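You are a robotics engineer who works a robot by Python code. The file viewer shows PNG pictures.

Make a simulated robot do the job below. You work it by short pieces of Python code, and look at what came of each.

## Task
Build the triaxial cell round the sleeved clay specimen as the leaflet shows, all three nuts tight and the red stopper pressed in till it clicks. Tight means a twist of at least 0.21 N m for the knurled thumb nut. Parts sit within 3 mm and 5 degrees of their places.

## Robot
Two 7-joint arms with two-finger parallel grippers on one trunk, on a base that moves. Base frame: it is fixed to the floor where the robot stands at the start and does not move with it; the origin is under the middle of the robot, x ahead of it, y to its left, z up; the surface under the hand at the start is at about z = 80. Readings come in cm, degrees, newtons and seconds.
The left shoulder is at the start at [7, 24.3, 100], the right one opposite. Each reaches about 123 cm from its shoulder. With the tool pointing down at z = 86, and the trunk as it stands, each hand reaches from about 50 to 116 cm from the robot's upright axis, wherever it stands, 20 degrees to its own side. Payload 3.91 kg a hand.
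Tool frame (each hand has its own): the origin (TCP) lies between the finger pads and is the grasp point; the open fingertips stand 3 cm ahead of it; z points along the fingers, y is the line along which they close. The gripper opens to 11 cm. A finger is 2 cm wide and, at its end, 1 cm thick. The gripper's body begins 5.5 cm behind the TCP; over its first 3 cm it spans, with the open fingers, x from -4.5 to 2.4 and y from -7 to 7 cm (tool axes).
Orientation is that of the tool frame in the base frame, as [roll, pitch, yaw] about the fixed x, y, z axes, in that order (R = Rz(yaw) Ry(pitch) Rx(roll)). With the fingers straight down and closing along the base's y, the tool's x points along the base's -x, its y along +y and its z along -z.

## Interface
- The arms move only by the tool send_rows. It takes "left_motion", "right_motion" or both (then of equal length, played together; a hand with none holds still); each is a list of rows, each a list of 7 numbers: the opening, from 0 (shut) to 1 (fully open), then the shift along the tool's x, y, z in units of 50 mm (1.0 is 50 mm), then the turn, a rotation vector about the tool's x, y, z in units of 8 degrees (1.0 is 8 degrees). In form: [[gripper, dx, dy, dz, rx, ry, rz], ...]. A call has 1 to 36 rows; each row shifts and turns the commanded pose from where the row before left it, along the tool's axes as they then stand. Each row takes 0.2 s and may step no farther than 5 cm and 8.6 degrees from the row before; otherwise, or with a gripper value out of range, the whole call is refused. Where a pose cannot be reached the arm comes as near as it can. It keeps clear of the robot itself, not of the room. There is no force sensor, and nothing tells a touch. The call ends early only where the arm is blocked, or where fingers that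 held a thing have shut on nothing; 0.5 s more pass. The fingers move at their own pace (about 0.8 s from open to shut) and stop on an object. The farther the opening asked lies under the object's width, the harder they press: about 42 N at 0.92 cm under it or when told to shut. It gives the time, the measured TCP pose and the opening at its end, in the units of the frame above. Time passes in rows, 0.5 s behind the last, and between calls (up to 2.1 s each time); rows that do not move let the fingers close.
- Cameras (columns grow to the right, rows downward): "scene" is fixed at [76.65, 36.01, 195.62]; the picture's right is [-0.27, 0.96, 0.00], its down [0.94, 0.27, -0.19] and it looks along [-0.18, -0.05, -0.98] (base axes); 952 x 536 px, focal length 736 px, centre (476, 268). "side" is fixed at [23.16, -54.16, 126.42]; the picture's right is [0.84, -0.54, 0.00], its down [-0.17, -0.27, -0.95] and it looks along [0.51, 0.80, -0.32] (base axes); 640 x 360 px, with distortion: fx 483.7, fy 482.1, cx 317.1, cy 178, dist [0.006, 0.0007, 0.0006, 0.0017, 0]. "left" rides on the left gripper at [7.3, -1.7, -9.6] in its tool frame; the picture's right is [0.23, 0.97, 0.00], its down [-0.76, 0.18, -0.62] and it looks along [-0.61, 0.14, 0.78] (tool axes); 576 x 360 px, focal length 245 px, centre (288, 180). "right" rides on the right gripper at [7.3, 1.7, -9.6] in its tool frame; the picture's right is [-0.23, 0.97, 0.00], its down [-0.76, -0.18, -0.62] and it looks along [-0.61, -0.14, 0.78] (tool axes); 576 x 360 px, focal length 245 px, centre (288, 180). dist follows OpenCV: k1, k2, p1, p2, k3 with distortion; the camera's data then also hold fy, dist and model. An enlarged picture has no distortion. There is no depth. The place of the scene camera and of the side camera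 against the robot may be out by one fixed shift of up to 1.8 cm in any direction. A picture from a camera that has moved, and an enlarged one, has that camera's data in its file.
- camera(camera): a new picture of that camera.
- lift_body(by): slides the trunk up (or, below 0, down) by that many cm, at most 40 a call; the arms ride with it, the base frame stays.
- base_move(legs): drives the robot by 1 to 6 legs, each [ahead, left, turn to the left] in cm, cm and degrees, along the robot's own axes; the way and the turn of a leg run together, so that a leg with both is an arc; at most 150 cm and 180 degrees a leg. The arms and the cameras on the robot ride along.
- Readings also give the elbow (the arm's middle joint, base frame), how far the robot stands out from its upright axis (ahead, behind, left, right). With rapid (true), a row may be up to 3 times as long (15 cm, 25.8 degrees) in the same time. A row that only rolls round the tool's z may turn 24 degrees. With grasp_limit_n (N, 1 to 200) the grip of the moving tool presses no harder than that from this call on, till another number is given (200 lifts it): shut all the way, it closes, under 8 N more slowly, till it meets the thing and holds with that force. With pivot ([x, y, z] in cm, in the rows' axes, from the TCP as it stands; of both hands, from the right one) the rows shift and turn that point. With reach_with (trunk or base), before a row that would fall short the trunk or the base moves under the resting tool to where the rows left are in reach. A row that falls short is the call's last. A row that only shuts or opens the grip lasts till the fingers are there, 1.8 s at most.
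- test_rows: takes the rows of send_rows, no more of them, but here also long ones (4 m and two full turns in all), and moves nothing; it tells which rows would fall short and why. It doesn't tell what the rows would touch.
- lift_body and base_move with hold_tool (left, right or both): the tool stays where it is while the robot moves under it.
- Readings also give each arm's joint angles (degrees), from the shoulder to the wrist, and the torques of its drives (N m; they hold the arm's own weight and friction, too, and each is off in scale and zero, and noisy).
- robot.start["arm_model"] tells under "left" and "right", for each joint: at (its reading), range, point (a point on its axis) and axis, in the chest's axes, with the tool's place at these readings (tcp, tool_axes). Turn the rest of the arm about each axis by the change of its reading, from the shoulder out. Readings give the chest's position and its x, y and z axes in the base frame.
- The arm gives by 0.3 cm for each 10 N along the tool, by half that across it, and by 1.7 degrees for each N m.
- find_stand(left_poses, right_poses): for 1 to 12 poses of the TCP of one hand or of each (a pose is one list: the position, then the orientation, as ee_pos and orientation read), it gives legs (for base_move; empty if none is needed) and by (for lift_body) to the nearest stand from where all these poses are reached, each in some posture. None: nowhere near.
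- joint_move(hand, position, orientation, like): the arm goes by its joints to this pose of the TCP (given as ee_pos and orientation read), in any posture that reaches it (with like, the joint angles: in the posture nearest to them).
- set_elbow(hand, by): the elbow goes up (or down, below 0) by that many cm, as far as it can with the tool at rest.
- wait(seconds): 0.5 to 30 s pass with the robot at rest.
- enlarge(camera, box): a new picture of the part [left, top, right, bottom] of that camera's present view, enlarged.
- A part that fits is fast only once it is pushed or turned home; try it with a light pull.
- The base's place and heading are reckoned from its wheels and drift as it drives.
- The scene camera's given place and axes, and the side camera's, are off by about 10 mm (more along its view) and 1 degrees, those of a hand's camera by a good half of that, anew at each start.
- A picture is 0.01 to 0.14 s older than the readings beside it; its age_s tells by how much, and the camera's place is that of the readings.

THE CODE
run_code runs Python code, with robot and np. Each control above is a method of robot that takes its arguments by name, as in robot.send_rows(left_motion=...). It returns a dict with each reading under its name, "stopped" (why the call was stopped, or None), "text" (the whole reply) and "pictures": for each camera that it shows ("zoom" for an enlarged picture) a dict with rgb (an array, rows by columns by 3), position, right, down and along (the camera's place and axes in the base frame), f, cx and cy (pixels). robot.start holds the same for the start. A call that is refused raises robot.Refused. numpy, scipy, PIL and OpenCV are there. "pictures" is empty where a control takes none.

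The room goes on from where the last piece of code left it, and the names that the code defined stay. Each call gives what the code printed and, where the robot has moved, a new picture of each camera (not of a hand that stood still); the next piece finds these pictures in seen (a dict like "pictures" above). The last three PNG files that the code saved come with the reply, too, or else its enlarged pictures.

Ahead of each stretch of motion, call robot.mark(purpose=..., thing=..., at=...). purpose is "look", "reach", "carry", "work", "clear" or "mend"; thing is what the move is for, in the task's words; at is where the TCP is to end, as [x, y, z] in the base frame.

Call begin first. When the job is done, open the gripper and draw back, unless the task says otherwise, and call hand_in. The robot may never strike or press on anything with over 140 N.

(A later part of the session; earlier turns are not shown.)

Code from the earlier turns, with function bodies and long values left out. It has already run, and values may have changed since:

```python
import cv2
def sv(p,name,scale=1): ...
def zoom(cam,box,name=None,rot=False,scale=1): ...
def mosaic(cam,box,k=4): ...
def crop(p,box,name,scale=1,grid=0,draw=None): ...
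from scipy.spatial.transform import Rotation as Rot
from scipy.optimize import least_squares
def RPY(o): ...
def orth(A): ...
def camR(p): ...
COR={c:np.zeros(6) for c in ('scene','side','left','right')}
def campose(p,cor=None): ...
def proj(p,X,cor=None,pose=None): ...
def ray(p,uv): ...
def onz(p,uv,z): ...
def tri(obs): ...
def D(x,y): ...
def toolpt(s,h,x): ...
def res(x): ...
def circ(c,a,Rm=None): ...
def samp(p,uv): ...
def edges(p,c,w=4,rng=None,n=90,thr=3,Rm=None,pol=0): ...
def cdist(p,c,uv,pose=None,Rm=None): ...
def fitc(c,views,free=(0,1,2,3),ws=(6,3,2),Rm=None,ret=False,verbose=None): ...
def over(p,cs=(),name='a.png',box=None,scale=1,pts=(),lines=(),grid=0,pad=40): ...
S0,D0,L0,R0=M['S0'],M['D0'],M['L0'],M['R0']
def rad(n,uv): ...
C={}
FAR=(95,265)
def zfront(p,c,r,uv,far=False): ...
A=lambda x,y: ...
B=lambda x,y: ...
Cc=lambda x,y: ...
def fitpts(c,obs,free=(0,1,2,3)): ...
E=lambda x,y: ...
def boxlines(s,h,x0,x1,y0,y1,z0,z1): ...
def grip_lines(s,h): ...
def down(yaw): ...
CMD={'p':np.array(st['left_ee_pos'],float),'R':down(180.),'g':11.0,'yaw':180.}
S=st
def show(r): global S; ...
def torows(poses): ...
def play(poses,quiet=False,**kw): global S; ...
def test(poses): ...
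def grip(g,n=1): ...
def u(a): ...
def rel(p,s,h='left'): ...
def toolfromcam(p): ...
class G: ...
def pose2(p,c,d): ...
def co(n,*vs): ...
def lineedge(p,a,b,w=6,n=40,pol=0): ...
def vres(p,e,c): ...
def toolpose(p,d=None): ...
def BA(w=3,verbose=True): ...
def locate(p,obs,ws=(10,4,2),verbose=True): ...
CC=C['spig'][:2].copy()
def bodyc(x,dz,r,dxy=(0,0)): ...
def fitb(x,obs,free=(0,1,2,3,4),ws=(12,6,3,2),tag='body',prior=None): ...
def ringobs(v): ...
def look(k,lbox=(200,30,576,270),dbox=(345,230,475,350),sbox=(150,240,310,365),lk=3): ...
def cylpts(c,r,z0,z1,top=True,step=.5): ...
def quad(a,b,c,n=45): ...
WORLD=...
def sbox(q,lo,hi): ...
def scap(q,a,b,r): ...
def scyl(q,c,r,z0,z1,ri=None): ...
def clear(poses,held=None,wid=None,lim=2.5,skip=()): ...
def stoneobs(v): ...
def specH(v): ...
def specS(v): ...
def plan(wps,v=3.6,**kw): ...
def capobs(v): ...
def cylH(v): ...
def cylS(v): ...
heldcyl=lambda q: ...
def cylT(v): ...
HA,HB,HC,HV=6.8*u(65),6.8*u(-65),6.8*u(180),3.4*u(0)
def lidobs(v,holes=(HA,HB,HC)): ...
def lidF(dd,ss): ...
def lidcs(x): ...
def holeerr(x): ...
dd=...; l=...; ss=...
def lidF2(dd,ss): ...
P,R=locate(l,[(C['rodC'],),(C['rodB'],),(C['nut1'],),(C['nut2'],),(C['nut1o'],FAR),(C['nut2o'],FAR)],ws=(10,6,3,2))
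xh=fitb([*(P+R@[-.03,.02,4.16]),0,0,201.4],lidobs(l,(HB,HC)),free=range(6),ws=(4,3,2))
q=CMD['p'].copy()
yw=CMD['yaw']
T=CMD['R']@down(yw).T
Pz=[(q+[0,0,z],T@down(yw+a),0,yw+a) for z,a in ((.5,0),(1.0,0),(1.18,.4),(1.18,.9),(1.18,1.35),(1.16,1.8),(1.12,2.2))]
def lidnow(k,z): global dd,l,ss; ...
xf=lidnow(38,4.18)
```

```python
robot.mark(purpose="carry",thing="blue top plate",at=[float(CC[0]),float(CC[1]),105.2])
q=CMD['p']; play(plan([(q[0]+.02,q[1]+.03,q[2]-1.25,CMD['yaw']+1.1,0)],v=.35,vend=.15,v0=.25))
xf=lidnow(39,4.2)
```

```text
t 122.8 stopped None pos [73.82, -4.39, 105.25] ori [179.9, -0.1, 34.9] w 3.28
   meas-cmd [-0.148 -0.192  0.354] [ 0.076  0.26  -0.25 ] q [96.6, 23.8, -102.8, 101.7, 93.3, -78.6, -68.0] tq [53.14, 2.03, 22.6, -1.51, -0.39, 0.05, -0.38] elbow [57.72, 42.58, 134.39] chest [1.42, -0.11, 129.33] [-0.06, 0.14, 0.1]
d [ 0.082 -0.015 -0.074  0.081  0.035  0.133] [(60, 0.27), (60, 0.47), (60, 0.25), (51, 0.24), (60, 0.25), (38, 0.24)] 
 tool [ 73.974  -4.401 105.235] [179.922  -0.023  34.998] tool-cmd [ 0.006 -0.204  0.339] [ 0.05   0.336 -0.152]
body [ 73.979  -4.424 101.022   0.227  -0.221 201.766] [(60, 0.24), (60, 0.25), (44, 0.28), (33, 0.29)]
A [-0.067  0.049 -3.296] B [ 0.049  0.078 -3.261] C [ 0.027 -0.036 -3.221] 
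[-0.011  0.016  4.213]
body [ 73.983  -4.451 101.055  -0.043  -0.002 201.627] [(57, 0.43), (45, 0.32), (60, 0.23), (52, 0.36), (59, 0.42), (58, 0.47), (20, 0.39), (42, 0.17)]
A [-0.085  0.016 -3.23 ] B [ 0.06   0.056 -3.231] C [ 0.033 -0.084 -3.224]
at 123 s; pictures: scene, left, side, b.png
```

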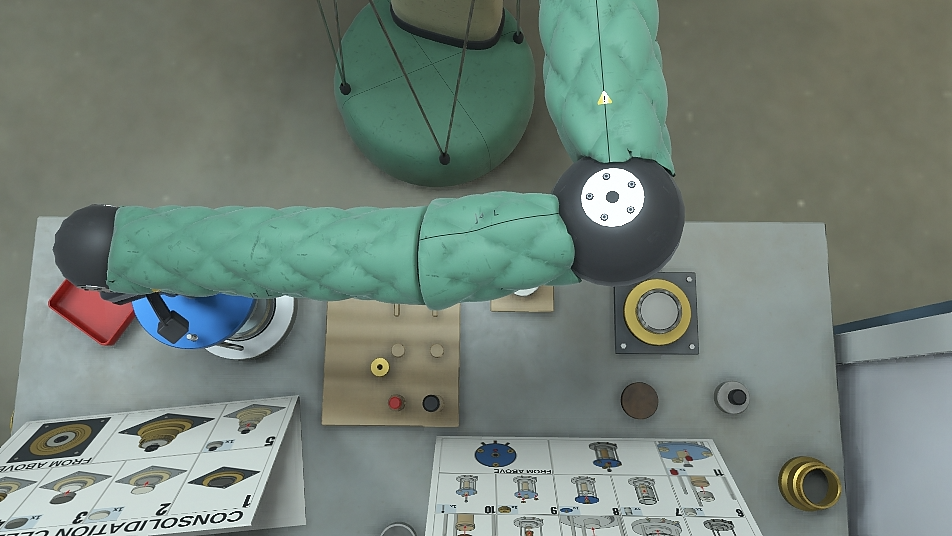

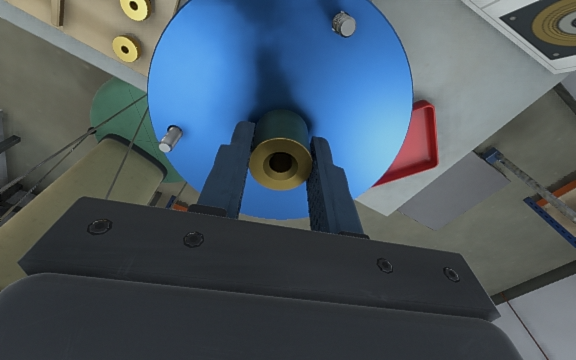

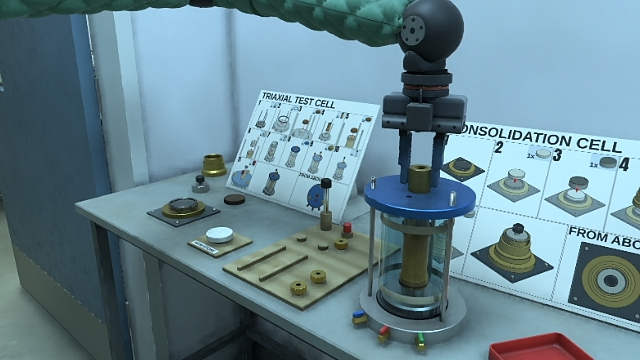

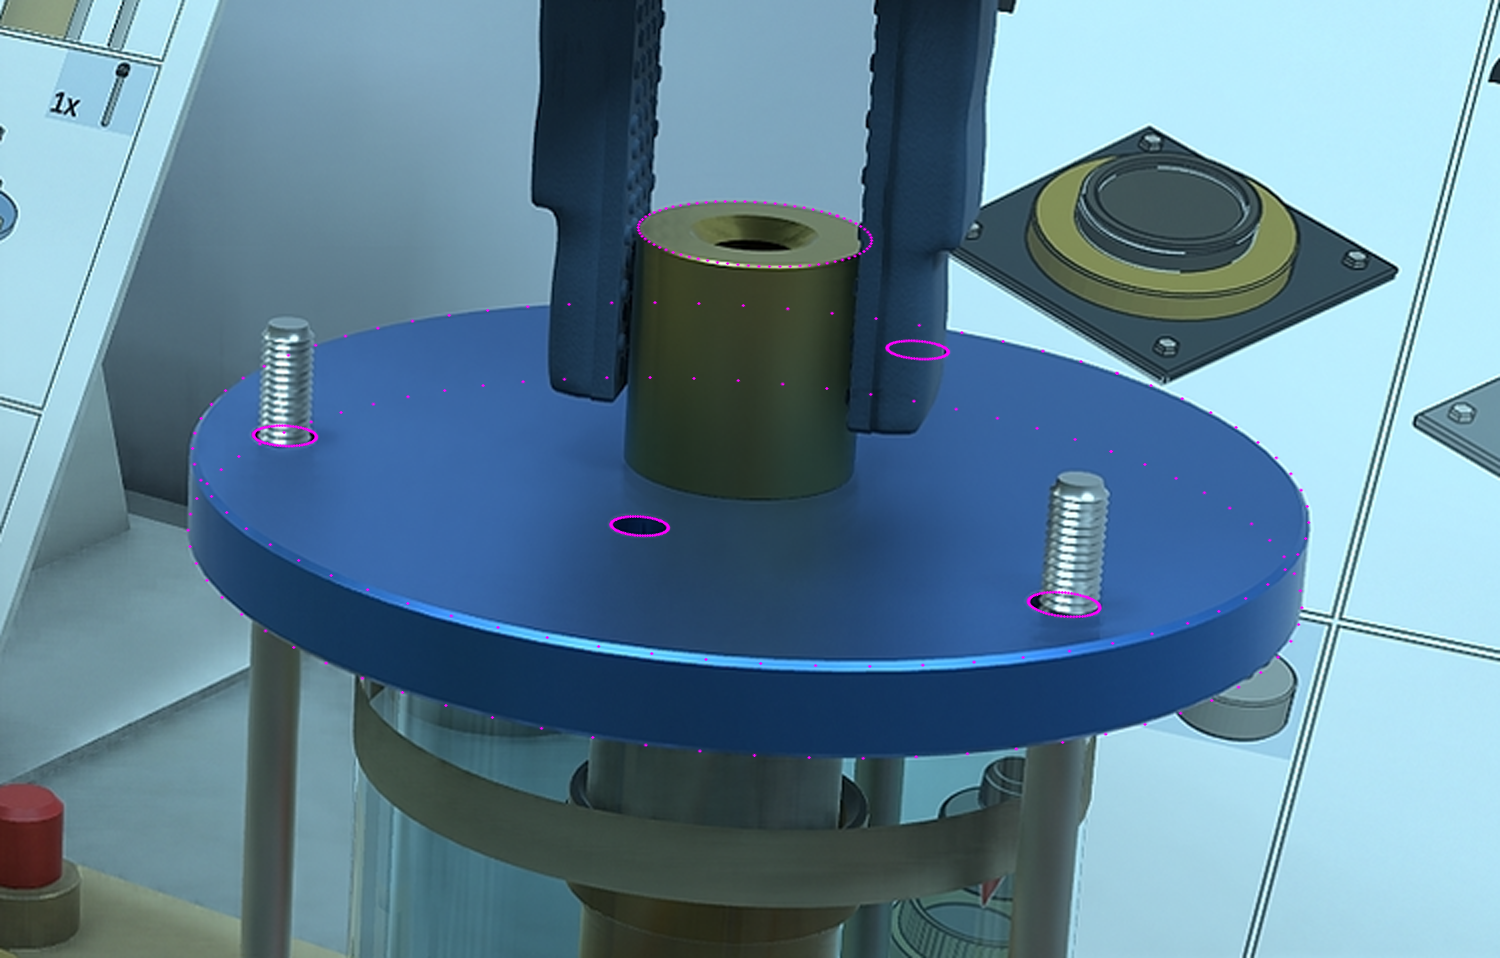

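```python
XL=xf; WORLD['lid']=cylpts(CC,8.2,99.6,101.05,step=.6); WORLD['bush']=cylpts(CC,1.7,101,104.65)
robot.mark(purpose="clear",thing="blue top plate",at=[float(CC[0]),float(CC[1]),110.])
play(grip(4.8),quiet=True)
n=C['nut1'][:2]-np.array([-.08,-.14]); p0=CMD['p']
Pz=plan([(p0[0],p0[1],111,45,4.8,2.2,(0,0,0)),(n[0]+1,n[1]-1,111,80,4.4),(*n,96,115,4.3),(*n,86.4,120,4.3,2)],blend=[2.5,6,3]); cl=clear(Pz); test(Pz)
assert min(v[0] for v in cl.values())>.4
robot.mark(purpose="reach",thing="first knurled thumb nut",at=[float(C['nut1'][0]),float(C['nut1'][1]),84.35])
play(Pz)
l,dd,ss=look(40,lbox=(100,0,476,240),dbox=(345,130,495,240),sbox=(100,220,280,360))
xf=fitb(XL,lidF2(dd,ss)+[(ss,3.6,.935,None,0),(ss,0,.408,None,1,HV)],free=range(6),ws=(6,4,3,2)); XL=xf
P,R=locate(l,[(C['nut1'],),(C['nut2'],),(C['nut1o'],FAR),(C['nut2o'],FAR)],ws=(10,6,3,2))
over(l,[C[k] for k in ('nut1','nut2','nut1o','nut2o')],'a.png',box=[0,0,1128,720]); over(ss,lidcs(xf)+[C['rod'+k] for k in 'ABC'],'c.png',scale=1.5)
```

```text
18 rows; clearance {'lid': (1.16, 'tip', 0), 'bush': (0.48, 'tip', 0), 'nut2': (1.04, 'tip', 17), 'nut1': (1.16, 'tip', 17)}
18 rows: every row is in reach
t 128.4 stopped None pos [60.75, 9.02, 86.4] ori [-179.9, -0.1, 119.8] w 4.49
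   meas-cmd [-0.092 -0.348  0.   ] [ 0.037  0.137 -0.2  ] q [86.1, 37.7, -113.7, 118.5, 73.6, -68.8, 24.3] tq [42.52, 1.95, 16.57, 4.45, 0.06, -0.22, -0.35] elbow [51.45, 54.9, 125.14] chest [1.36, -0.07, 129.62] [-0.06, 0.14, 0.1]
body [ 73.995  -4.447 101.048   0.018  -0.004 201.641] [(51, 0.35), (38, 0.28), (60, 0.23), (59, 0.48), (58, 0.29), (59, 0.19), (39, 1.88), (50, 0.24), (60, 0.17), (60, 0.16)]
d [ 0.098 -0.02  -0.028 -0.007 -0.003  0.029] [(60, 0.26), (46, 0.26), (60, 0.24), (28, 0.37)] 
 tool [60.774  9.036 86.491] [-179.888   -0.215  119.676] tool-cmd [-0.068 -0.332  0.091] [ 0.131  0.204 -0.323]
at 128 s; pictures: scene, left, side, a.png, c.png
```

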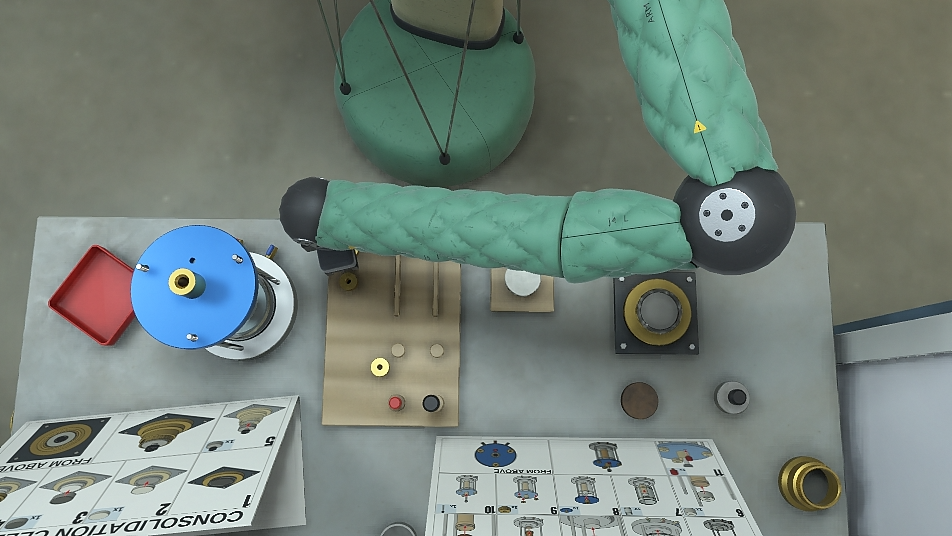

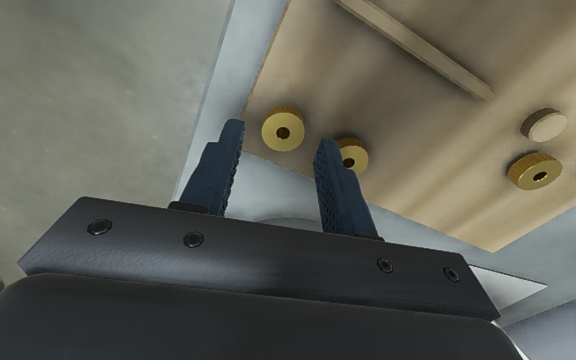

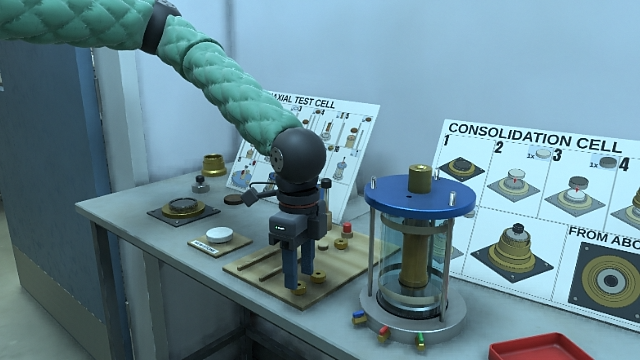

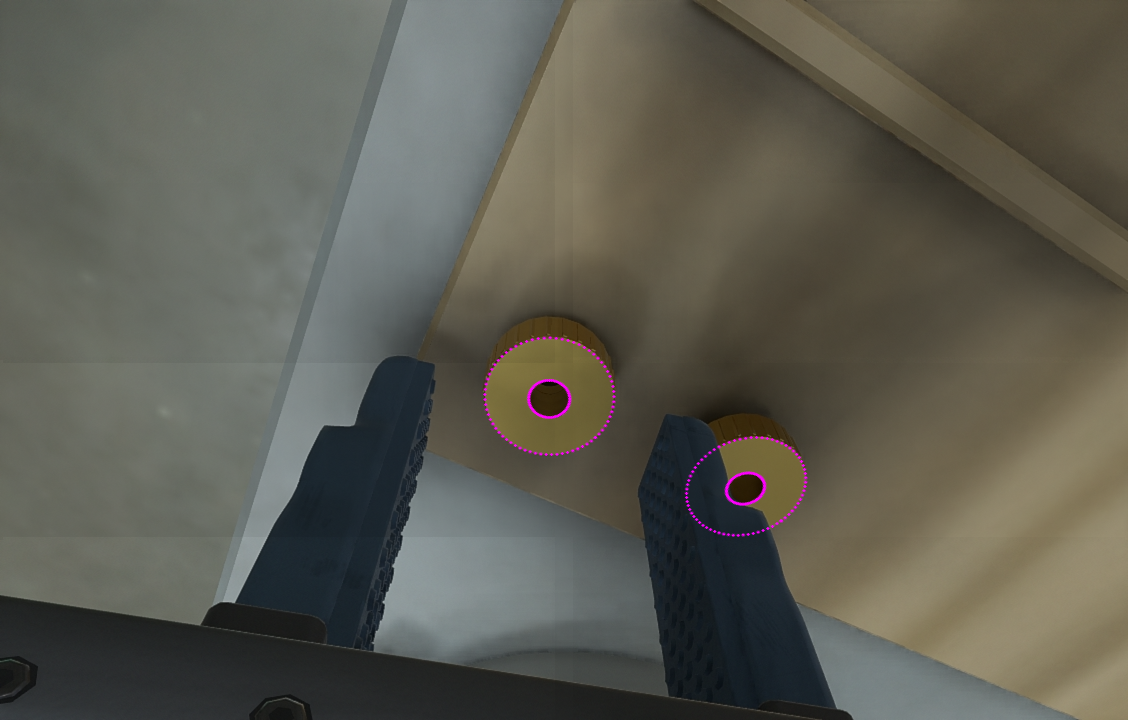

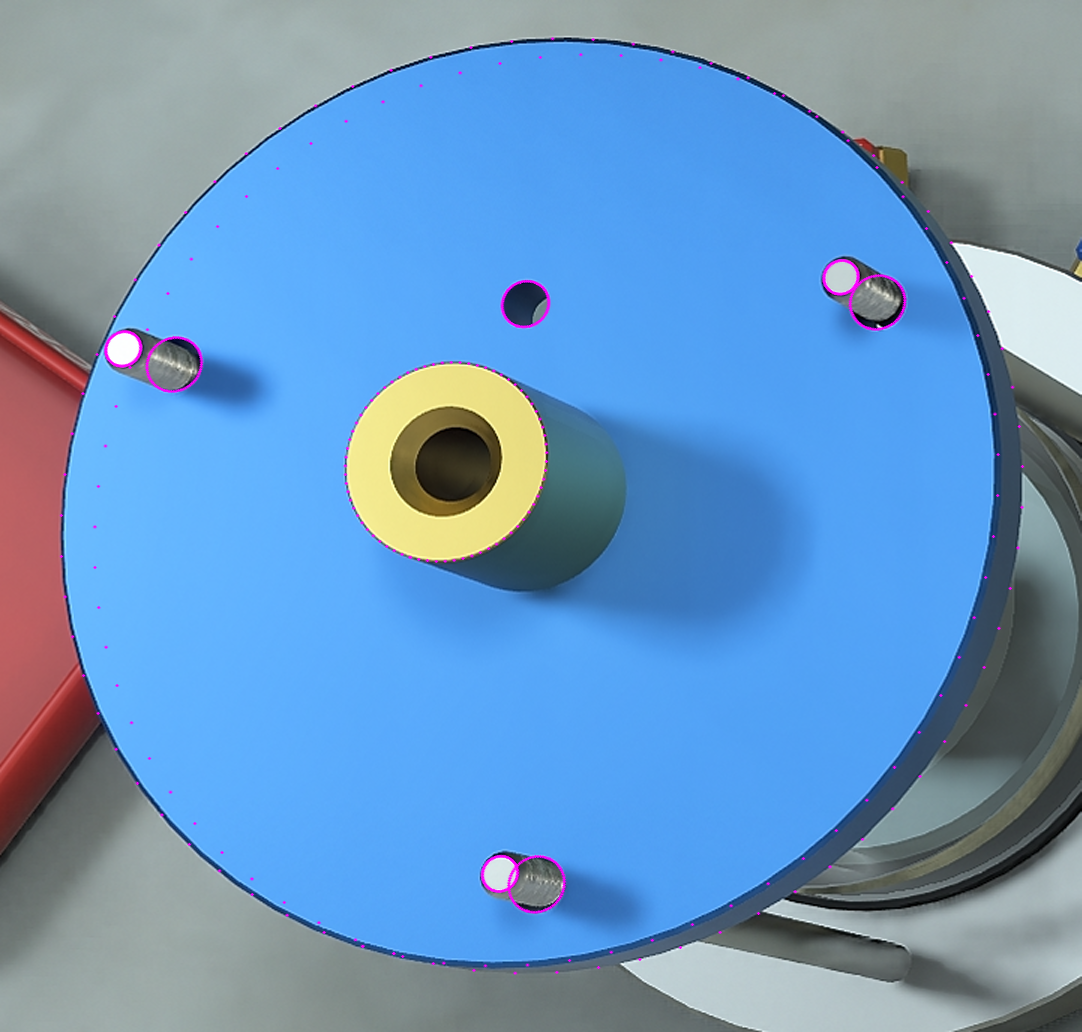

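```python
def nutobs(v): return [(v,0,.437,None,1),(v,.01,1.373,FAR,0)]
def nutrel(k,z=1.93):
    global l
    l,_,_=look(k,lbox=(185,90,377,210),dbox=None,sbox=None); P,R=toolpose(l)
    t=np.degrees(Rot.from_matrix(R@down(CMD['yaw']).T).as_rotvec())
    x=fitb(np.r_[P+R@[0,0,z],t[:2]],nutobs(l),ws=(12,6,3,2),prior=[1,1,.3,.5,.5]); rl=R.T@(x[:3]-P); print('nut in tool',rl); return rl,R
tg=np.r_[C['nut1'][:2],84.35]-[-.08,-.2,.1]
play(plan([(*tg,120,3.9)],v=.9),quiet=True)
rl,R=nutrel(41)
if abs(rl[0])>.1: play([(CMD['p']+R@[rl[0]*.8,0,0],CMD['R'],3.9,120)],quiet=True)
play(grip(0),grasp_limit_n=20); assert 2.5<S['left_width']<2.95
RN,R=nutrel(42)
del WORLD['nut1']
c=C['rodB'][:2]-np.array([-.04,-.16]); p0=CMD['p']
Pz=plan([(p0[0],p0[1],92,130,0,2.5),(p0[0]+.3,p0[1],109,205,0),(*c,109,256,0,2.5),(*c,107,258,0,.8)],blend=[2,4,1.5],acc=.7,w=8.2,vend=.25)
heldnut=lambda q:scyl(q,(0,0),1.4,1.9,3.55)
cl=clear(Pz,held=heldnut,wid=2.8); test(Pz)
assert min(v[0] for v in cl.values())>.45
robot.mark(purpose="carry",thing="first knurled thumb nut",at=[float(C['rodB'][0]),float(C['rodB'][1]),105.])
play(Pz)
def cellobs(): return [(bodyc(XL,3.6,1.691)[0],FAR,0),(bodyc(XL,3.6,.935)[0],None,0),(bodyc(XL,-.03,8.171)[0],FAR,0),(bodyc(XL,0,.408,HV)[0],None,1)]
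def nutnow(k,z=None,show_=True):
    global l,dd
    l,dd,_=look(k,lbox=(100,0,476,240),dbox=(352,150,480,222),sbox=None)
    P,R=locate(l,cellobs(),ws=(10,6,3,2))
    x0=np.r_[P+R@[RN[0],RN[1],RN[2] if z is None else z],0,0]
    xh=fitb(x0,nutobs(l),ws=(10,6,3,2),prior=[1,1,.3,1,1],tag='nut hand'); print('   in tool',R.T@(xh[:3]-P))
    if show_:
        cs=[bodyc(xh,0,.437),bodyc(xh,0,1.373),bodyc(xh,-1.6,.9)]
        over(l,cs+[o[0] for o in cellobs()],'a.png',box=[0,0,1128,720]); over(dd,cs,'b.png',scale=3.5,pad=80)
    return xh,P,R
xh,P,R=nutnow(43); print(xh[:2]-C['rodB'][:2])
```

```text
body [60.765  9.324 82.57  -0.19  -0.097] [(60, 0.3), (60, 0.25)]
nut in tool [ 0.004 -0.042  1.965]
t 131.0 stopped None pos [60.74, 9.2, 84.33] ori [179.9, -0.3, 119.8] w 2.65
   meas-cmd [-0.102 -0.228  0.08 ] [ 0.31   0.063 -0.2  ] q [85.3, 37.2, -115.1, 117.5, 72.2, -67.6, 24.5] tq [41.63, 2.24, 16.63, 4.0, 0.06, -0.3, -0.37] elbow [51.73, 54.23, 124.48] chest [1.43, -0.1, 129.43] [-0.06, 0.14, 0.1]
body [60.718  9.292 82.501 -0.051  0.169] [(60, 0.28), (58, 0.25)]
nut in tool [-0.032  0.019  1.926]
25 rows; clearance {'nut2': (1.05, 'tip', 1), 'rodB': (0.55, 'held', 24), 'lid': (2.4, 'held', 24)}
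25 rows: every row is in reach
t 137.0 stopped None pos [68.87, 0.13, 106.98] ori [179.7, 0.2, -102.1] w 2.64
   meas-cmd [-0.151 -0.191 -0.02 ] [ 0.258  0.252 -0.099] q [97.6, 29.8, -101.9, 110.8, 92.9, -80.2, 157.9] tq [46.63, 0.88, 19.15, 0.02, -0.09, -0.19, -0.24] elbow [55.45, 48.21, 135.05] chest [1.4, -0.03, 129.32] [-0.06, 0.14, 0.1]
d [-0.004 -0.08  -0.041 -0.025 -0.    -0.007] [(5, 0.74), (12, 0.4), (8, 0.87), (6, 0.99)] 
 tool [ 68.842   0.18  106.991] [ 179.669    0.25  -102.276] tool-cmd [-0.179 -0.141 -0.009] [ 0.314  0.271 -0.275]
nut hand [ 68.825   0.163 105.164   0.291   0.211] [(60, 0.43), (52, 0.45)]
   in tool [0.028 0.003 1.827]
[-0.156  0.002]
at 137 s; pictures: scene, left, side, a.png, b.png
```

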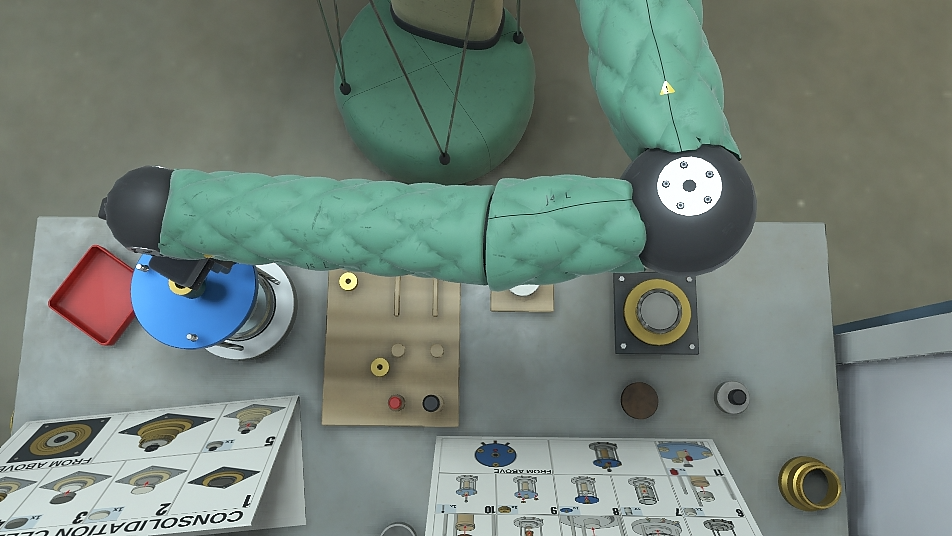

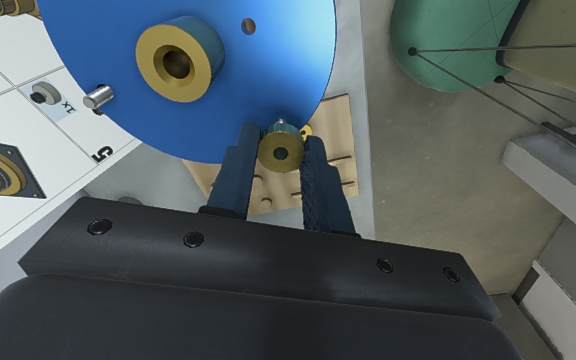

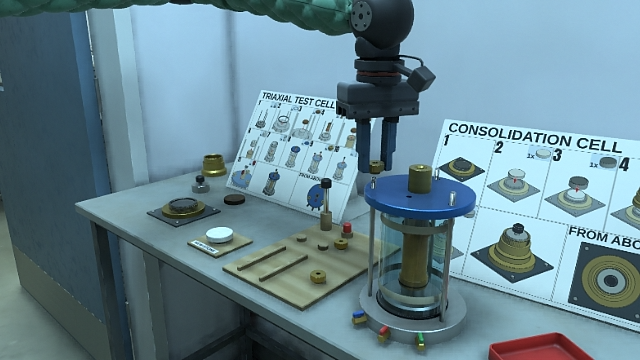

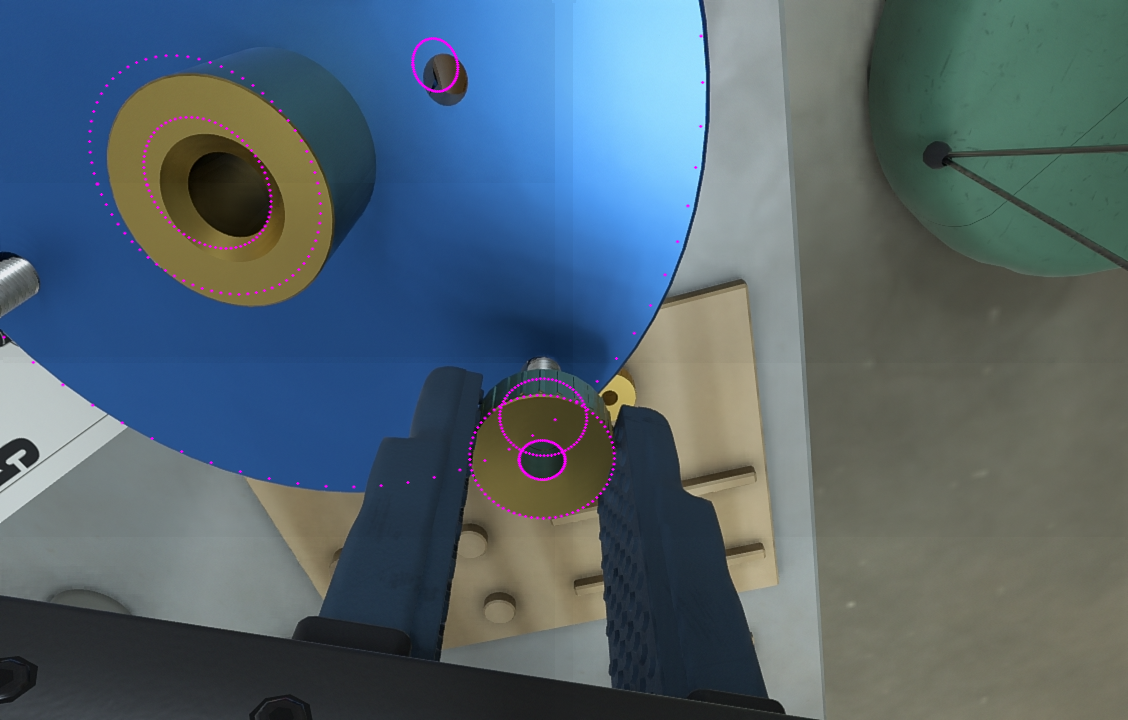

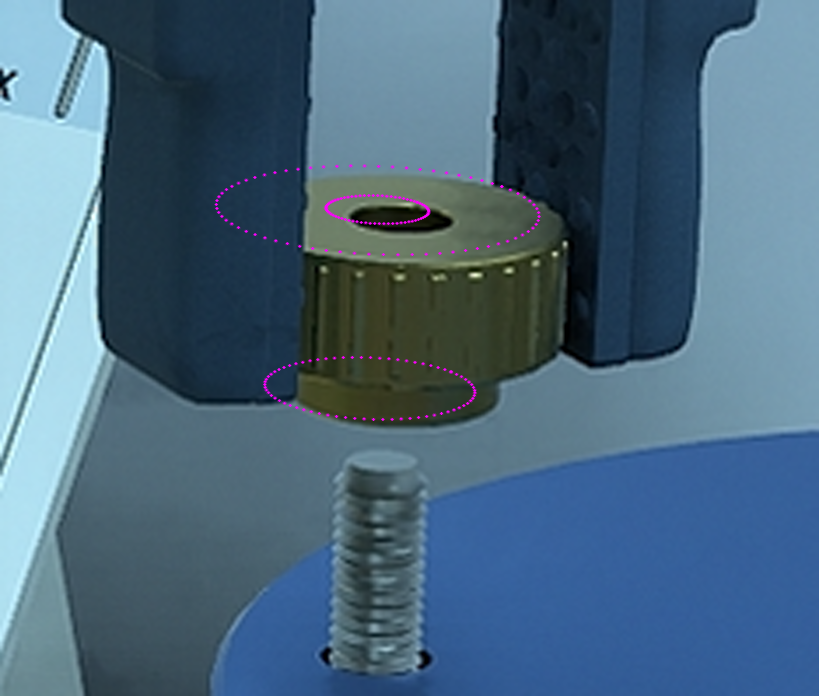

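```python
def coarse(p,obs,rng=(.45,.45,.3),step=.05,sign=-1):
    """best shift of the rims (sign=+1) or of the camera (sign=-1)"""
    g=cv2.GaussianBlur(p['rgb'].astype(np.float32),(0,0),1.6); gx=cv2.Sobel(g,-1,1,0)/8; gy=cv2.Sobel(g,-1,0,1)/8
    P,R=campose(p); X=[];N=[]
    for o in obs:
        c=o[0]; r=o[1] if len(o)>1 and o[1] is not None else (0,350); v=P-c[:3]; a=np.arctan2(v[1],v[0])+np.radians(np.linspace(r[0],r[1],36))
        x=circ(c,a); t=proj(p,circ(c,a+1e-3))-proj(p,x); t/=np.linalg.norm(t,axis=1,keepdims=True); X.append(x); N.append(np.c_[t[:,1],-t[:,0]])
    X=np.concatenate(X);N=np.concatenate(N); H,W=g.shape[:2]
    Dd=np.stack(np.meshgrid(*[np.arange(-r,r+1e-6,step) for r in rng]),-1).reshape(-1,3)
    uv=np.floor(proj(p,X[None]+sign*Dd[:,None],pose=(P,R))).astype(int); ok=(uv[...,0]>=0)&(uv[...,0]<W)&(uv[...,1]>=0)&(uv[...,1]<H)
    U=np.clip(uv[...,0],0,W-1);V=np.clip(uv[...,1],0,H-1)
    nrm=np.linalg.norm(gx[V,U]*N[None,:,0,None]+gy[V,U]*N[None,:,1,None],axis=-1); tan=np.linalg.norm(gx[V,U]*N[None,:,1,None]-gy[V,U]*N[None,:,0,None],axis=-1)
    sc=(np.sqrt(np.clip(nrm-2*tan,0,12))*ok).mean(1); return Dd[sc.argmax()]
def locate(p,obs,ws=(4,3,2),verbose=True):
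    p['d']=np.zeros(6); d=np.r_[coarse(p,obs),0,0,0]; p['d']=d; c=COR[p['cam']]
    for w in (4,3,2):
        E=[(o[0],edges(p,o[0],w,o[1] if len(o)>1 else None,n=60,pol=o[2] if len(o)>2 else 0)) for o in obs]
        f=lambda d:np.concatenate([cdist(p,x,e,pose=pose2(p,c,d)) for x,e in E if len(e)]+[np.repeat((d-[.08,0,-.05,0,0,0])/np.array([.08]*3+[.07]*3)/4,16)])
        d=least_squares(f,d,loss='cauchy',f_scale=.6).x; p['d']=d
    P,R=toolpose(p)
    if verbose: print('d',d,[(len(e),round(float(np.median(np.abs(cdist(p,x,e)))),2) if len(e) else None) for x,e in E],'\n tool',P,Rot.from_matrix(R).as_euler('xyz',degrees=True),'tool-cmd',P-CMD['p'],np.degrees(Rot.from_matrix(R@CMD['R'].T).as_rotvec()))
    return P,R
P,R=locate(l,cellobs())
xh=fitb(np.r_[P+R@RN,.3,.25],nutobs(l),ws=(4,3,2),prior=[1,1,.05,1,1]); print(R.T@(xh[:3]-P))
xf=fitb(xh,nutobs(l)+nutobs(dd),ws=(4,3,2)); print(R.T@(xf[:3]-P),xf[:3]-C['rodB'][:3])
cs=[bodyc(xf,0,.437),bodyc(xf,0,1.373),bodyc(xf,-1.6,.9)]
over(l,cs+[o[0] for o in cellobs()],'a.png',box=[0,0,1128,720]); over(dd,cs,'b.png',scale=3.5,pad=80)
```

```text
d [ 0.119 -0.321 -0.002  0.006 -0.145  0.091] [(60, 0.24), (58, 0.25), (22, 0.22), (60, 0.25)] 
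 tool [ 68.977  -0.057 107.033] [ 179.804    0.312 -102.178] tool-cmd [-0.044 -0.378  0.033] [ 0.346  0.126 -0.177]
body [ 68.965  -0.015 105.118   1.063   0.455] [(60, 0.51), (54, 0.49)]
[-0.028  0.013  1.916]
body [ 68.965   0.006 105.091   0.753   0.667] [(60, 0.54), (54, 0.45), (60, 0.25), (43, 0.26)]
[-0.049  0.018  1.942] [-0.015 -0.155  2.209]
at 137 s; pictures: a.png, b.png
```

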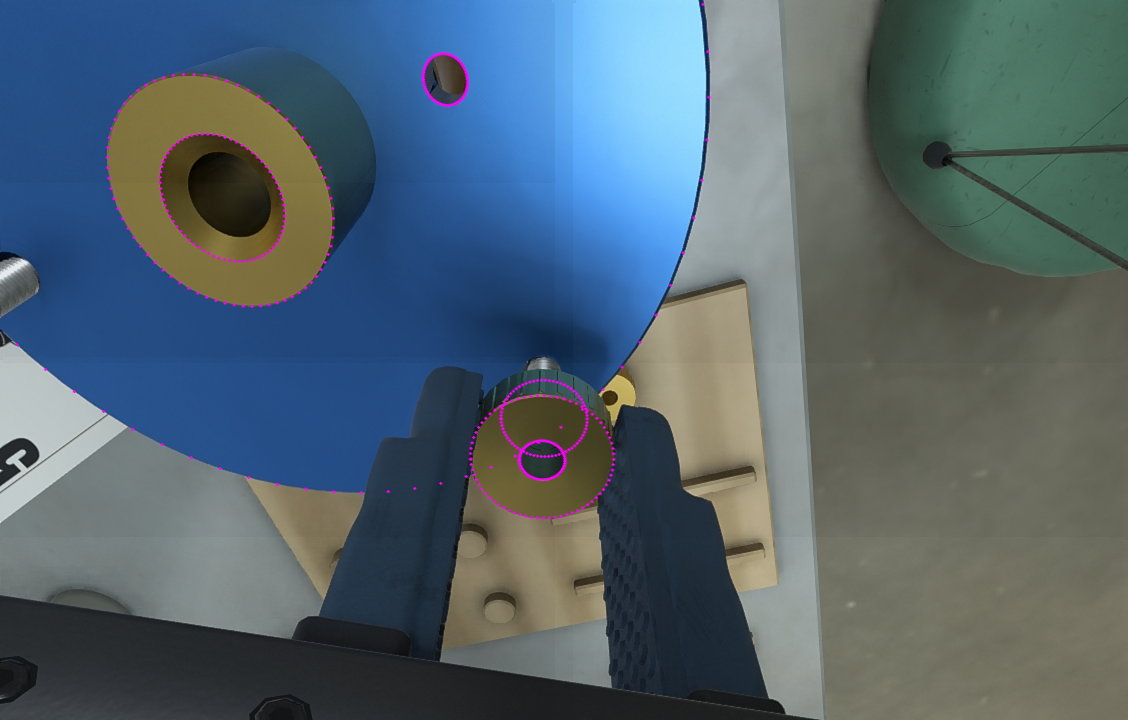

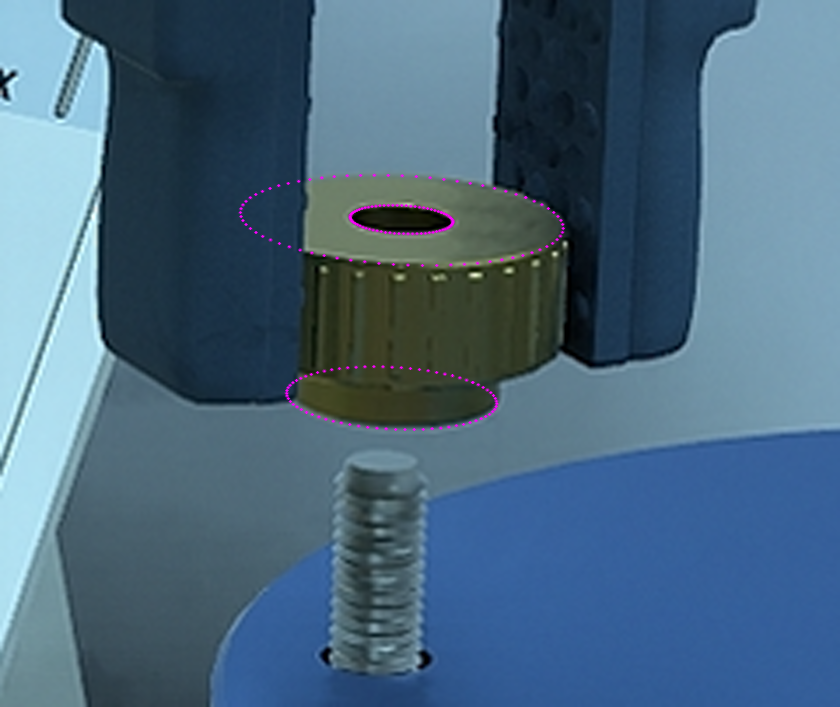

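```python
def nutnow(k,z=None,show_=True,rod=None):
    global l,dd
    l,dd,_=look(k,lbox=(100,0,476,240),dbox=(352,150,480,222),sbox=None)
    P,R=locate(l,cellobs())
    x0=np.r_[P+R@[RN[0],RN[1],RN[2] if z is None else z],0,0]
    x0[:3]+=coarse(l,[(bodyc(x0,0,.437)[0],),(bodyc(x0,0,1.373)[0],)],rng=(.1,.1,.6),step=.05,sign=1)
    xh=fitb(x0,nutobs(l),ws=(4,3,2),prior=[1,1,.3,1,1],tag='nut hand'); print('   in tool',R.T@(xh[:3]-P),'' if rod is None else xh[:3]-C[rod][:3])
    if show_:
        cs=[bodyc(xh,0,.437),bodyc(xh,0,1.373),bodyc(xh,-1.6,.9)]
        over(l,cs+[o[0] for o in cellobs()],'a.png',box=[0,0,1128,720]); over(dd,cs,'b.png',scale=3.5,pad=80)
    return xh,P,R
q=CMD['p']+[.02,.06,0]
play(plan([(q[0],q[1],q[2]-.3,258,0,.15,(-.3,-.15,0)),(q[0],q[1],q[2]-1.15,258,0,.25)],vend=.15,v0=.15,blend=.1))
xh,P,R=nutnow(44,rod='rodB')
```

```text
t 138.7 stopped None pos [68.97, 0.18, 106.0] ori [179.8, -0.2, -102.1] w 2.64
   meas-cmd [-0.071 -0.201  0.15 ] [ 0.146  0.387 -0.101] q [96.8, 30.0, -102.1, 110.8, 92.1, -79.5, 157.8] tq [46.89, -0.01, 18.58, 0.18, -0.06, -0.07, -0.3] elbow [55.71, 48.06, 134.36] chest [1.41, -0.02, 129.32] [-0.06, 0.14, 0.1]
d [ 0.197 -0.228  0.026  0.01  -0.088  0.04 ] [(60, 0.25), (58, 0.26), (21, 0.26), (60, 0.24)] 
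 tool [ 69.034   0.078 106.017] [ 179.971   -0.074 -102.148] tool-cmd [-0.007 -0.304  0.167] [ 0.234  0.194 -0.149]
nut hand [ 69.027   0.098 104.12    0.332  -0.13 ] [(55, 0.25), (55, 0.3)]
   in tool [-0.021  0.01   1.897] [ 0.046 -0.063  1.237]
at 139 s; pictures: scene, left, side, a.png, b.png
```

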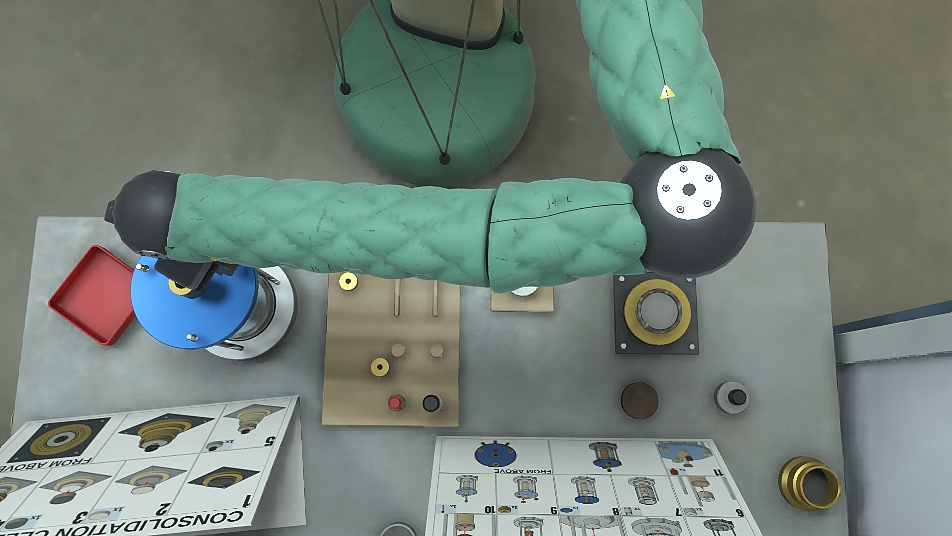

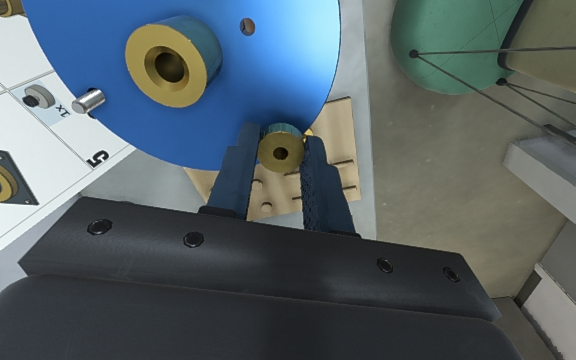

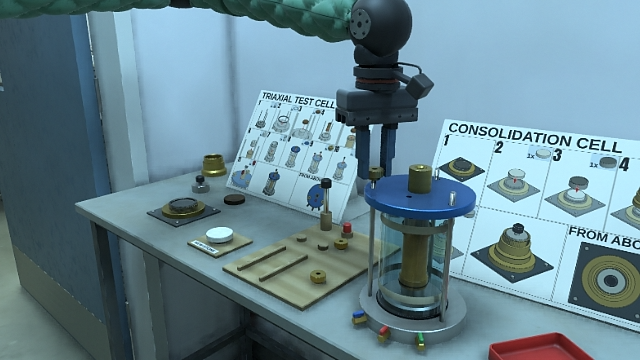

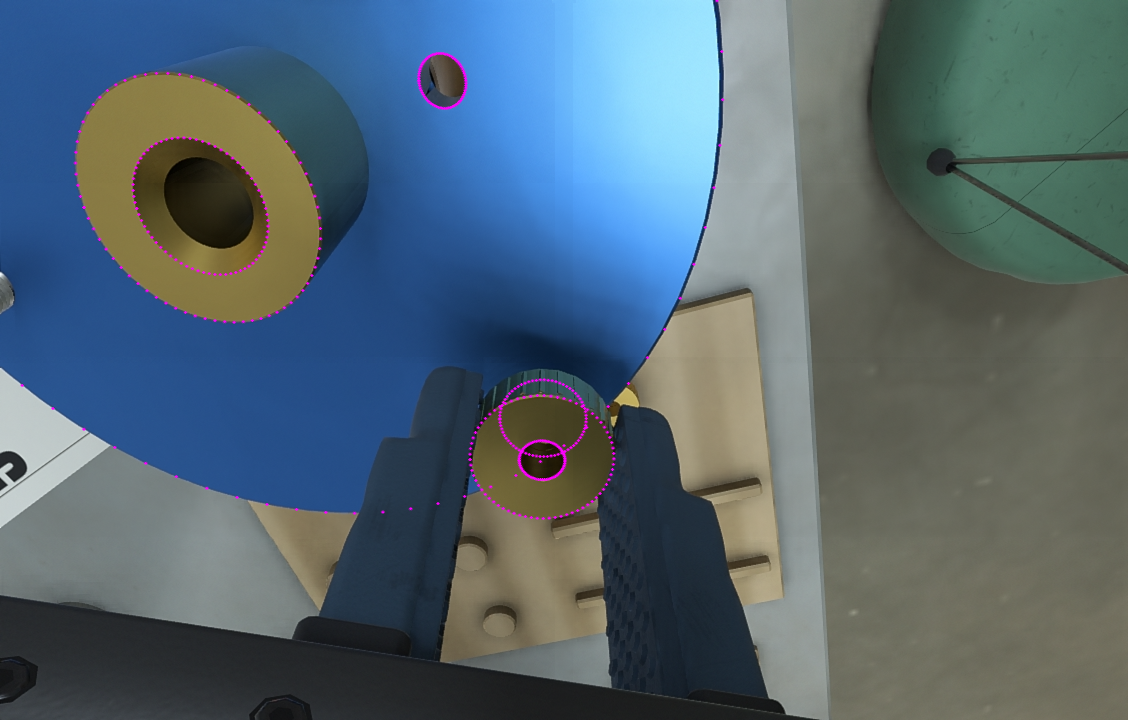

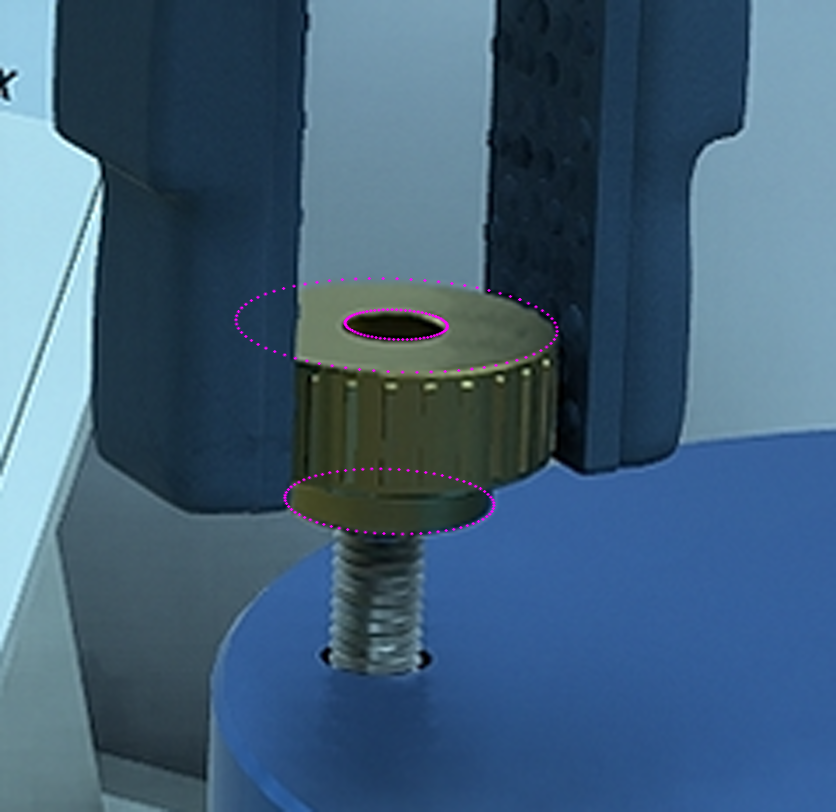

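```python
q=CMD['p']+[-.04,.07,-.7]
play(plan([(*q,258,0)],v=.25,vend=.15,v0=.2))
xh,P,R=nutnow(45,rod='rodB')
if (P-CMD['p'])[2]<.27:
    q=CMD['p']+[0,0,-.65]
    play(plan([(*q,258,0)],v=.25,vend=.15,v0=.2))
    xh,P,R=nutnow(46,rod='rodB')
```

```text
t 139.6 stopped None pos [68.92, 0.26, 105.34] ori [179.8, -0.2, -102.1] w 2.64
   meas-cmd [-0.081 -0.191  0.19 ] [ 0.146  0.387 -0.101] q [96.3, 30.0, -102.3, 110.8, 91.5, -79.2, 158.0] tq [47.27, -0.05, 19.33, -0.32, 0.0, -0.1, -0.35] elbow [55.4, 47.97, 134.01] chest [1.4, -0.03, 129.32] [-0.06, 0.14, 0.1]
d [ 0.025 -0.202 -0.075  0.063 -0.1    0.043] [(60, 0.27), (58, 0.25), (22, 0.41), (60, 0.25)] 
 tool [ 68.975   0.082 105.258] [ 179.972   -0.139 -102.186] tool-cmd [-0.025 -0.369  0.108] [ 0.17   0.207 -0.186]
nut hand [ 68.968   0.102 103.369  -0.083  -0.197] [(48, 0.46), (55, 0.25)]
   in tool [-0.022  0.01   1.889] [-0.013 -0.06   0.486]
t 140.6 stopped None pos [68.82, 0.27, 104.99] ori [179.9, -0.3, -102.1] w 2.58
   meas-cmd [-0.181 -0.181  0.49 ] [ 0.028  0.31  -0.101] q [96.0, 30.0, -102.4, 110.7, 91.1, -79.0, 157.9] tq [42.82, 0.92, 15.45, 0.51, 0.13, -0.3, -0.41] elbow [55.34, 48.37, 133.89] chest [1.24, -0.23, 129.33] [-0.06, 0.14, 0.1]
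d [ 0.123 -0.236 -0.051  0.033 -0.102  0.077] [(60, 0.25), (58, 0.38), (23, 0.26), (60, 0.27)] 
 tool [ 68.986   0.132 104.979] [-179.81    -0.194 -102.183] tool-cmd [-0.014 -0.32   0.479] [ 0.071  0.004 -0.183]
nut hand [ 68.982   0.107 103.198  -0.064  -0.31 ] [(52, 0.26), (54, 0.24)]
   in tool [0.019 0.005 1.78 ] [ 0.001 -0.054  0.316]
at 141 s; pictures: scene, left, side, a.png, b.png
```

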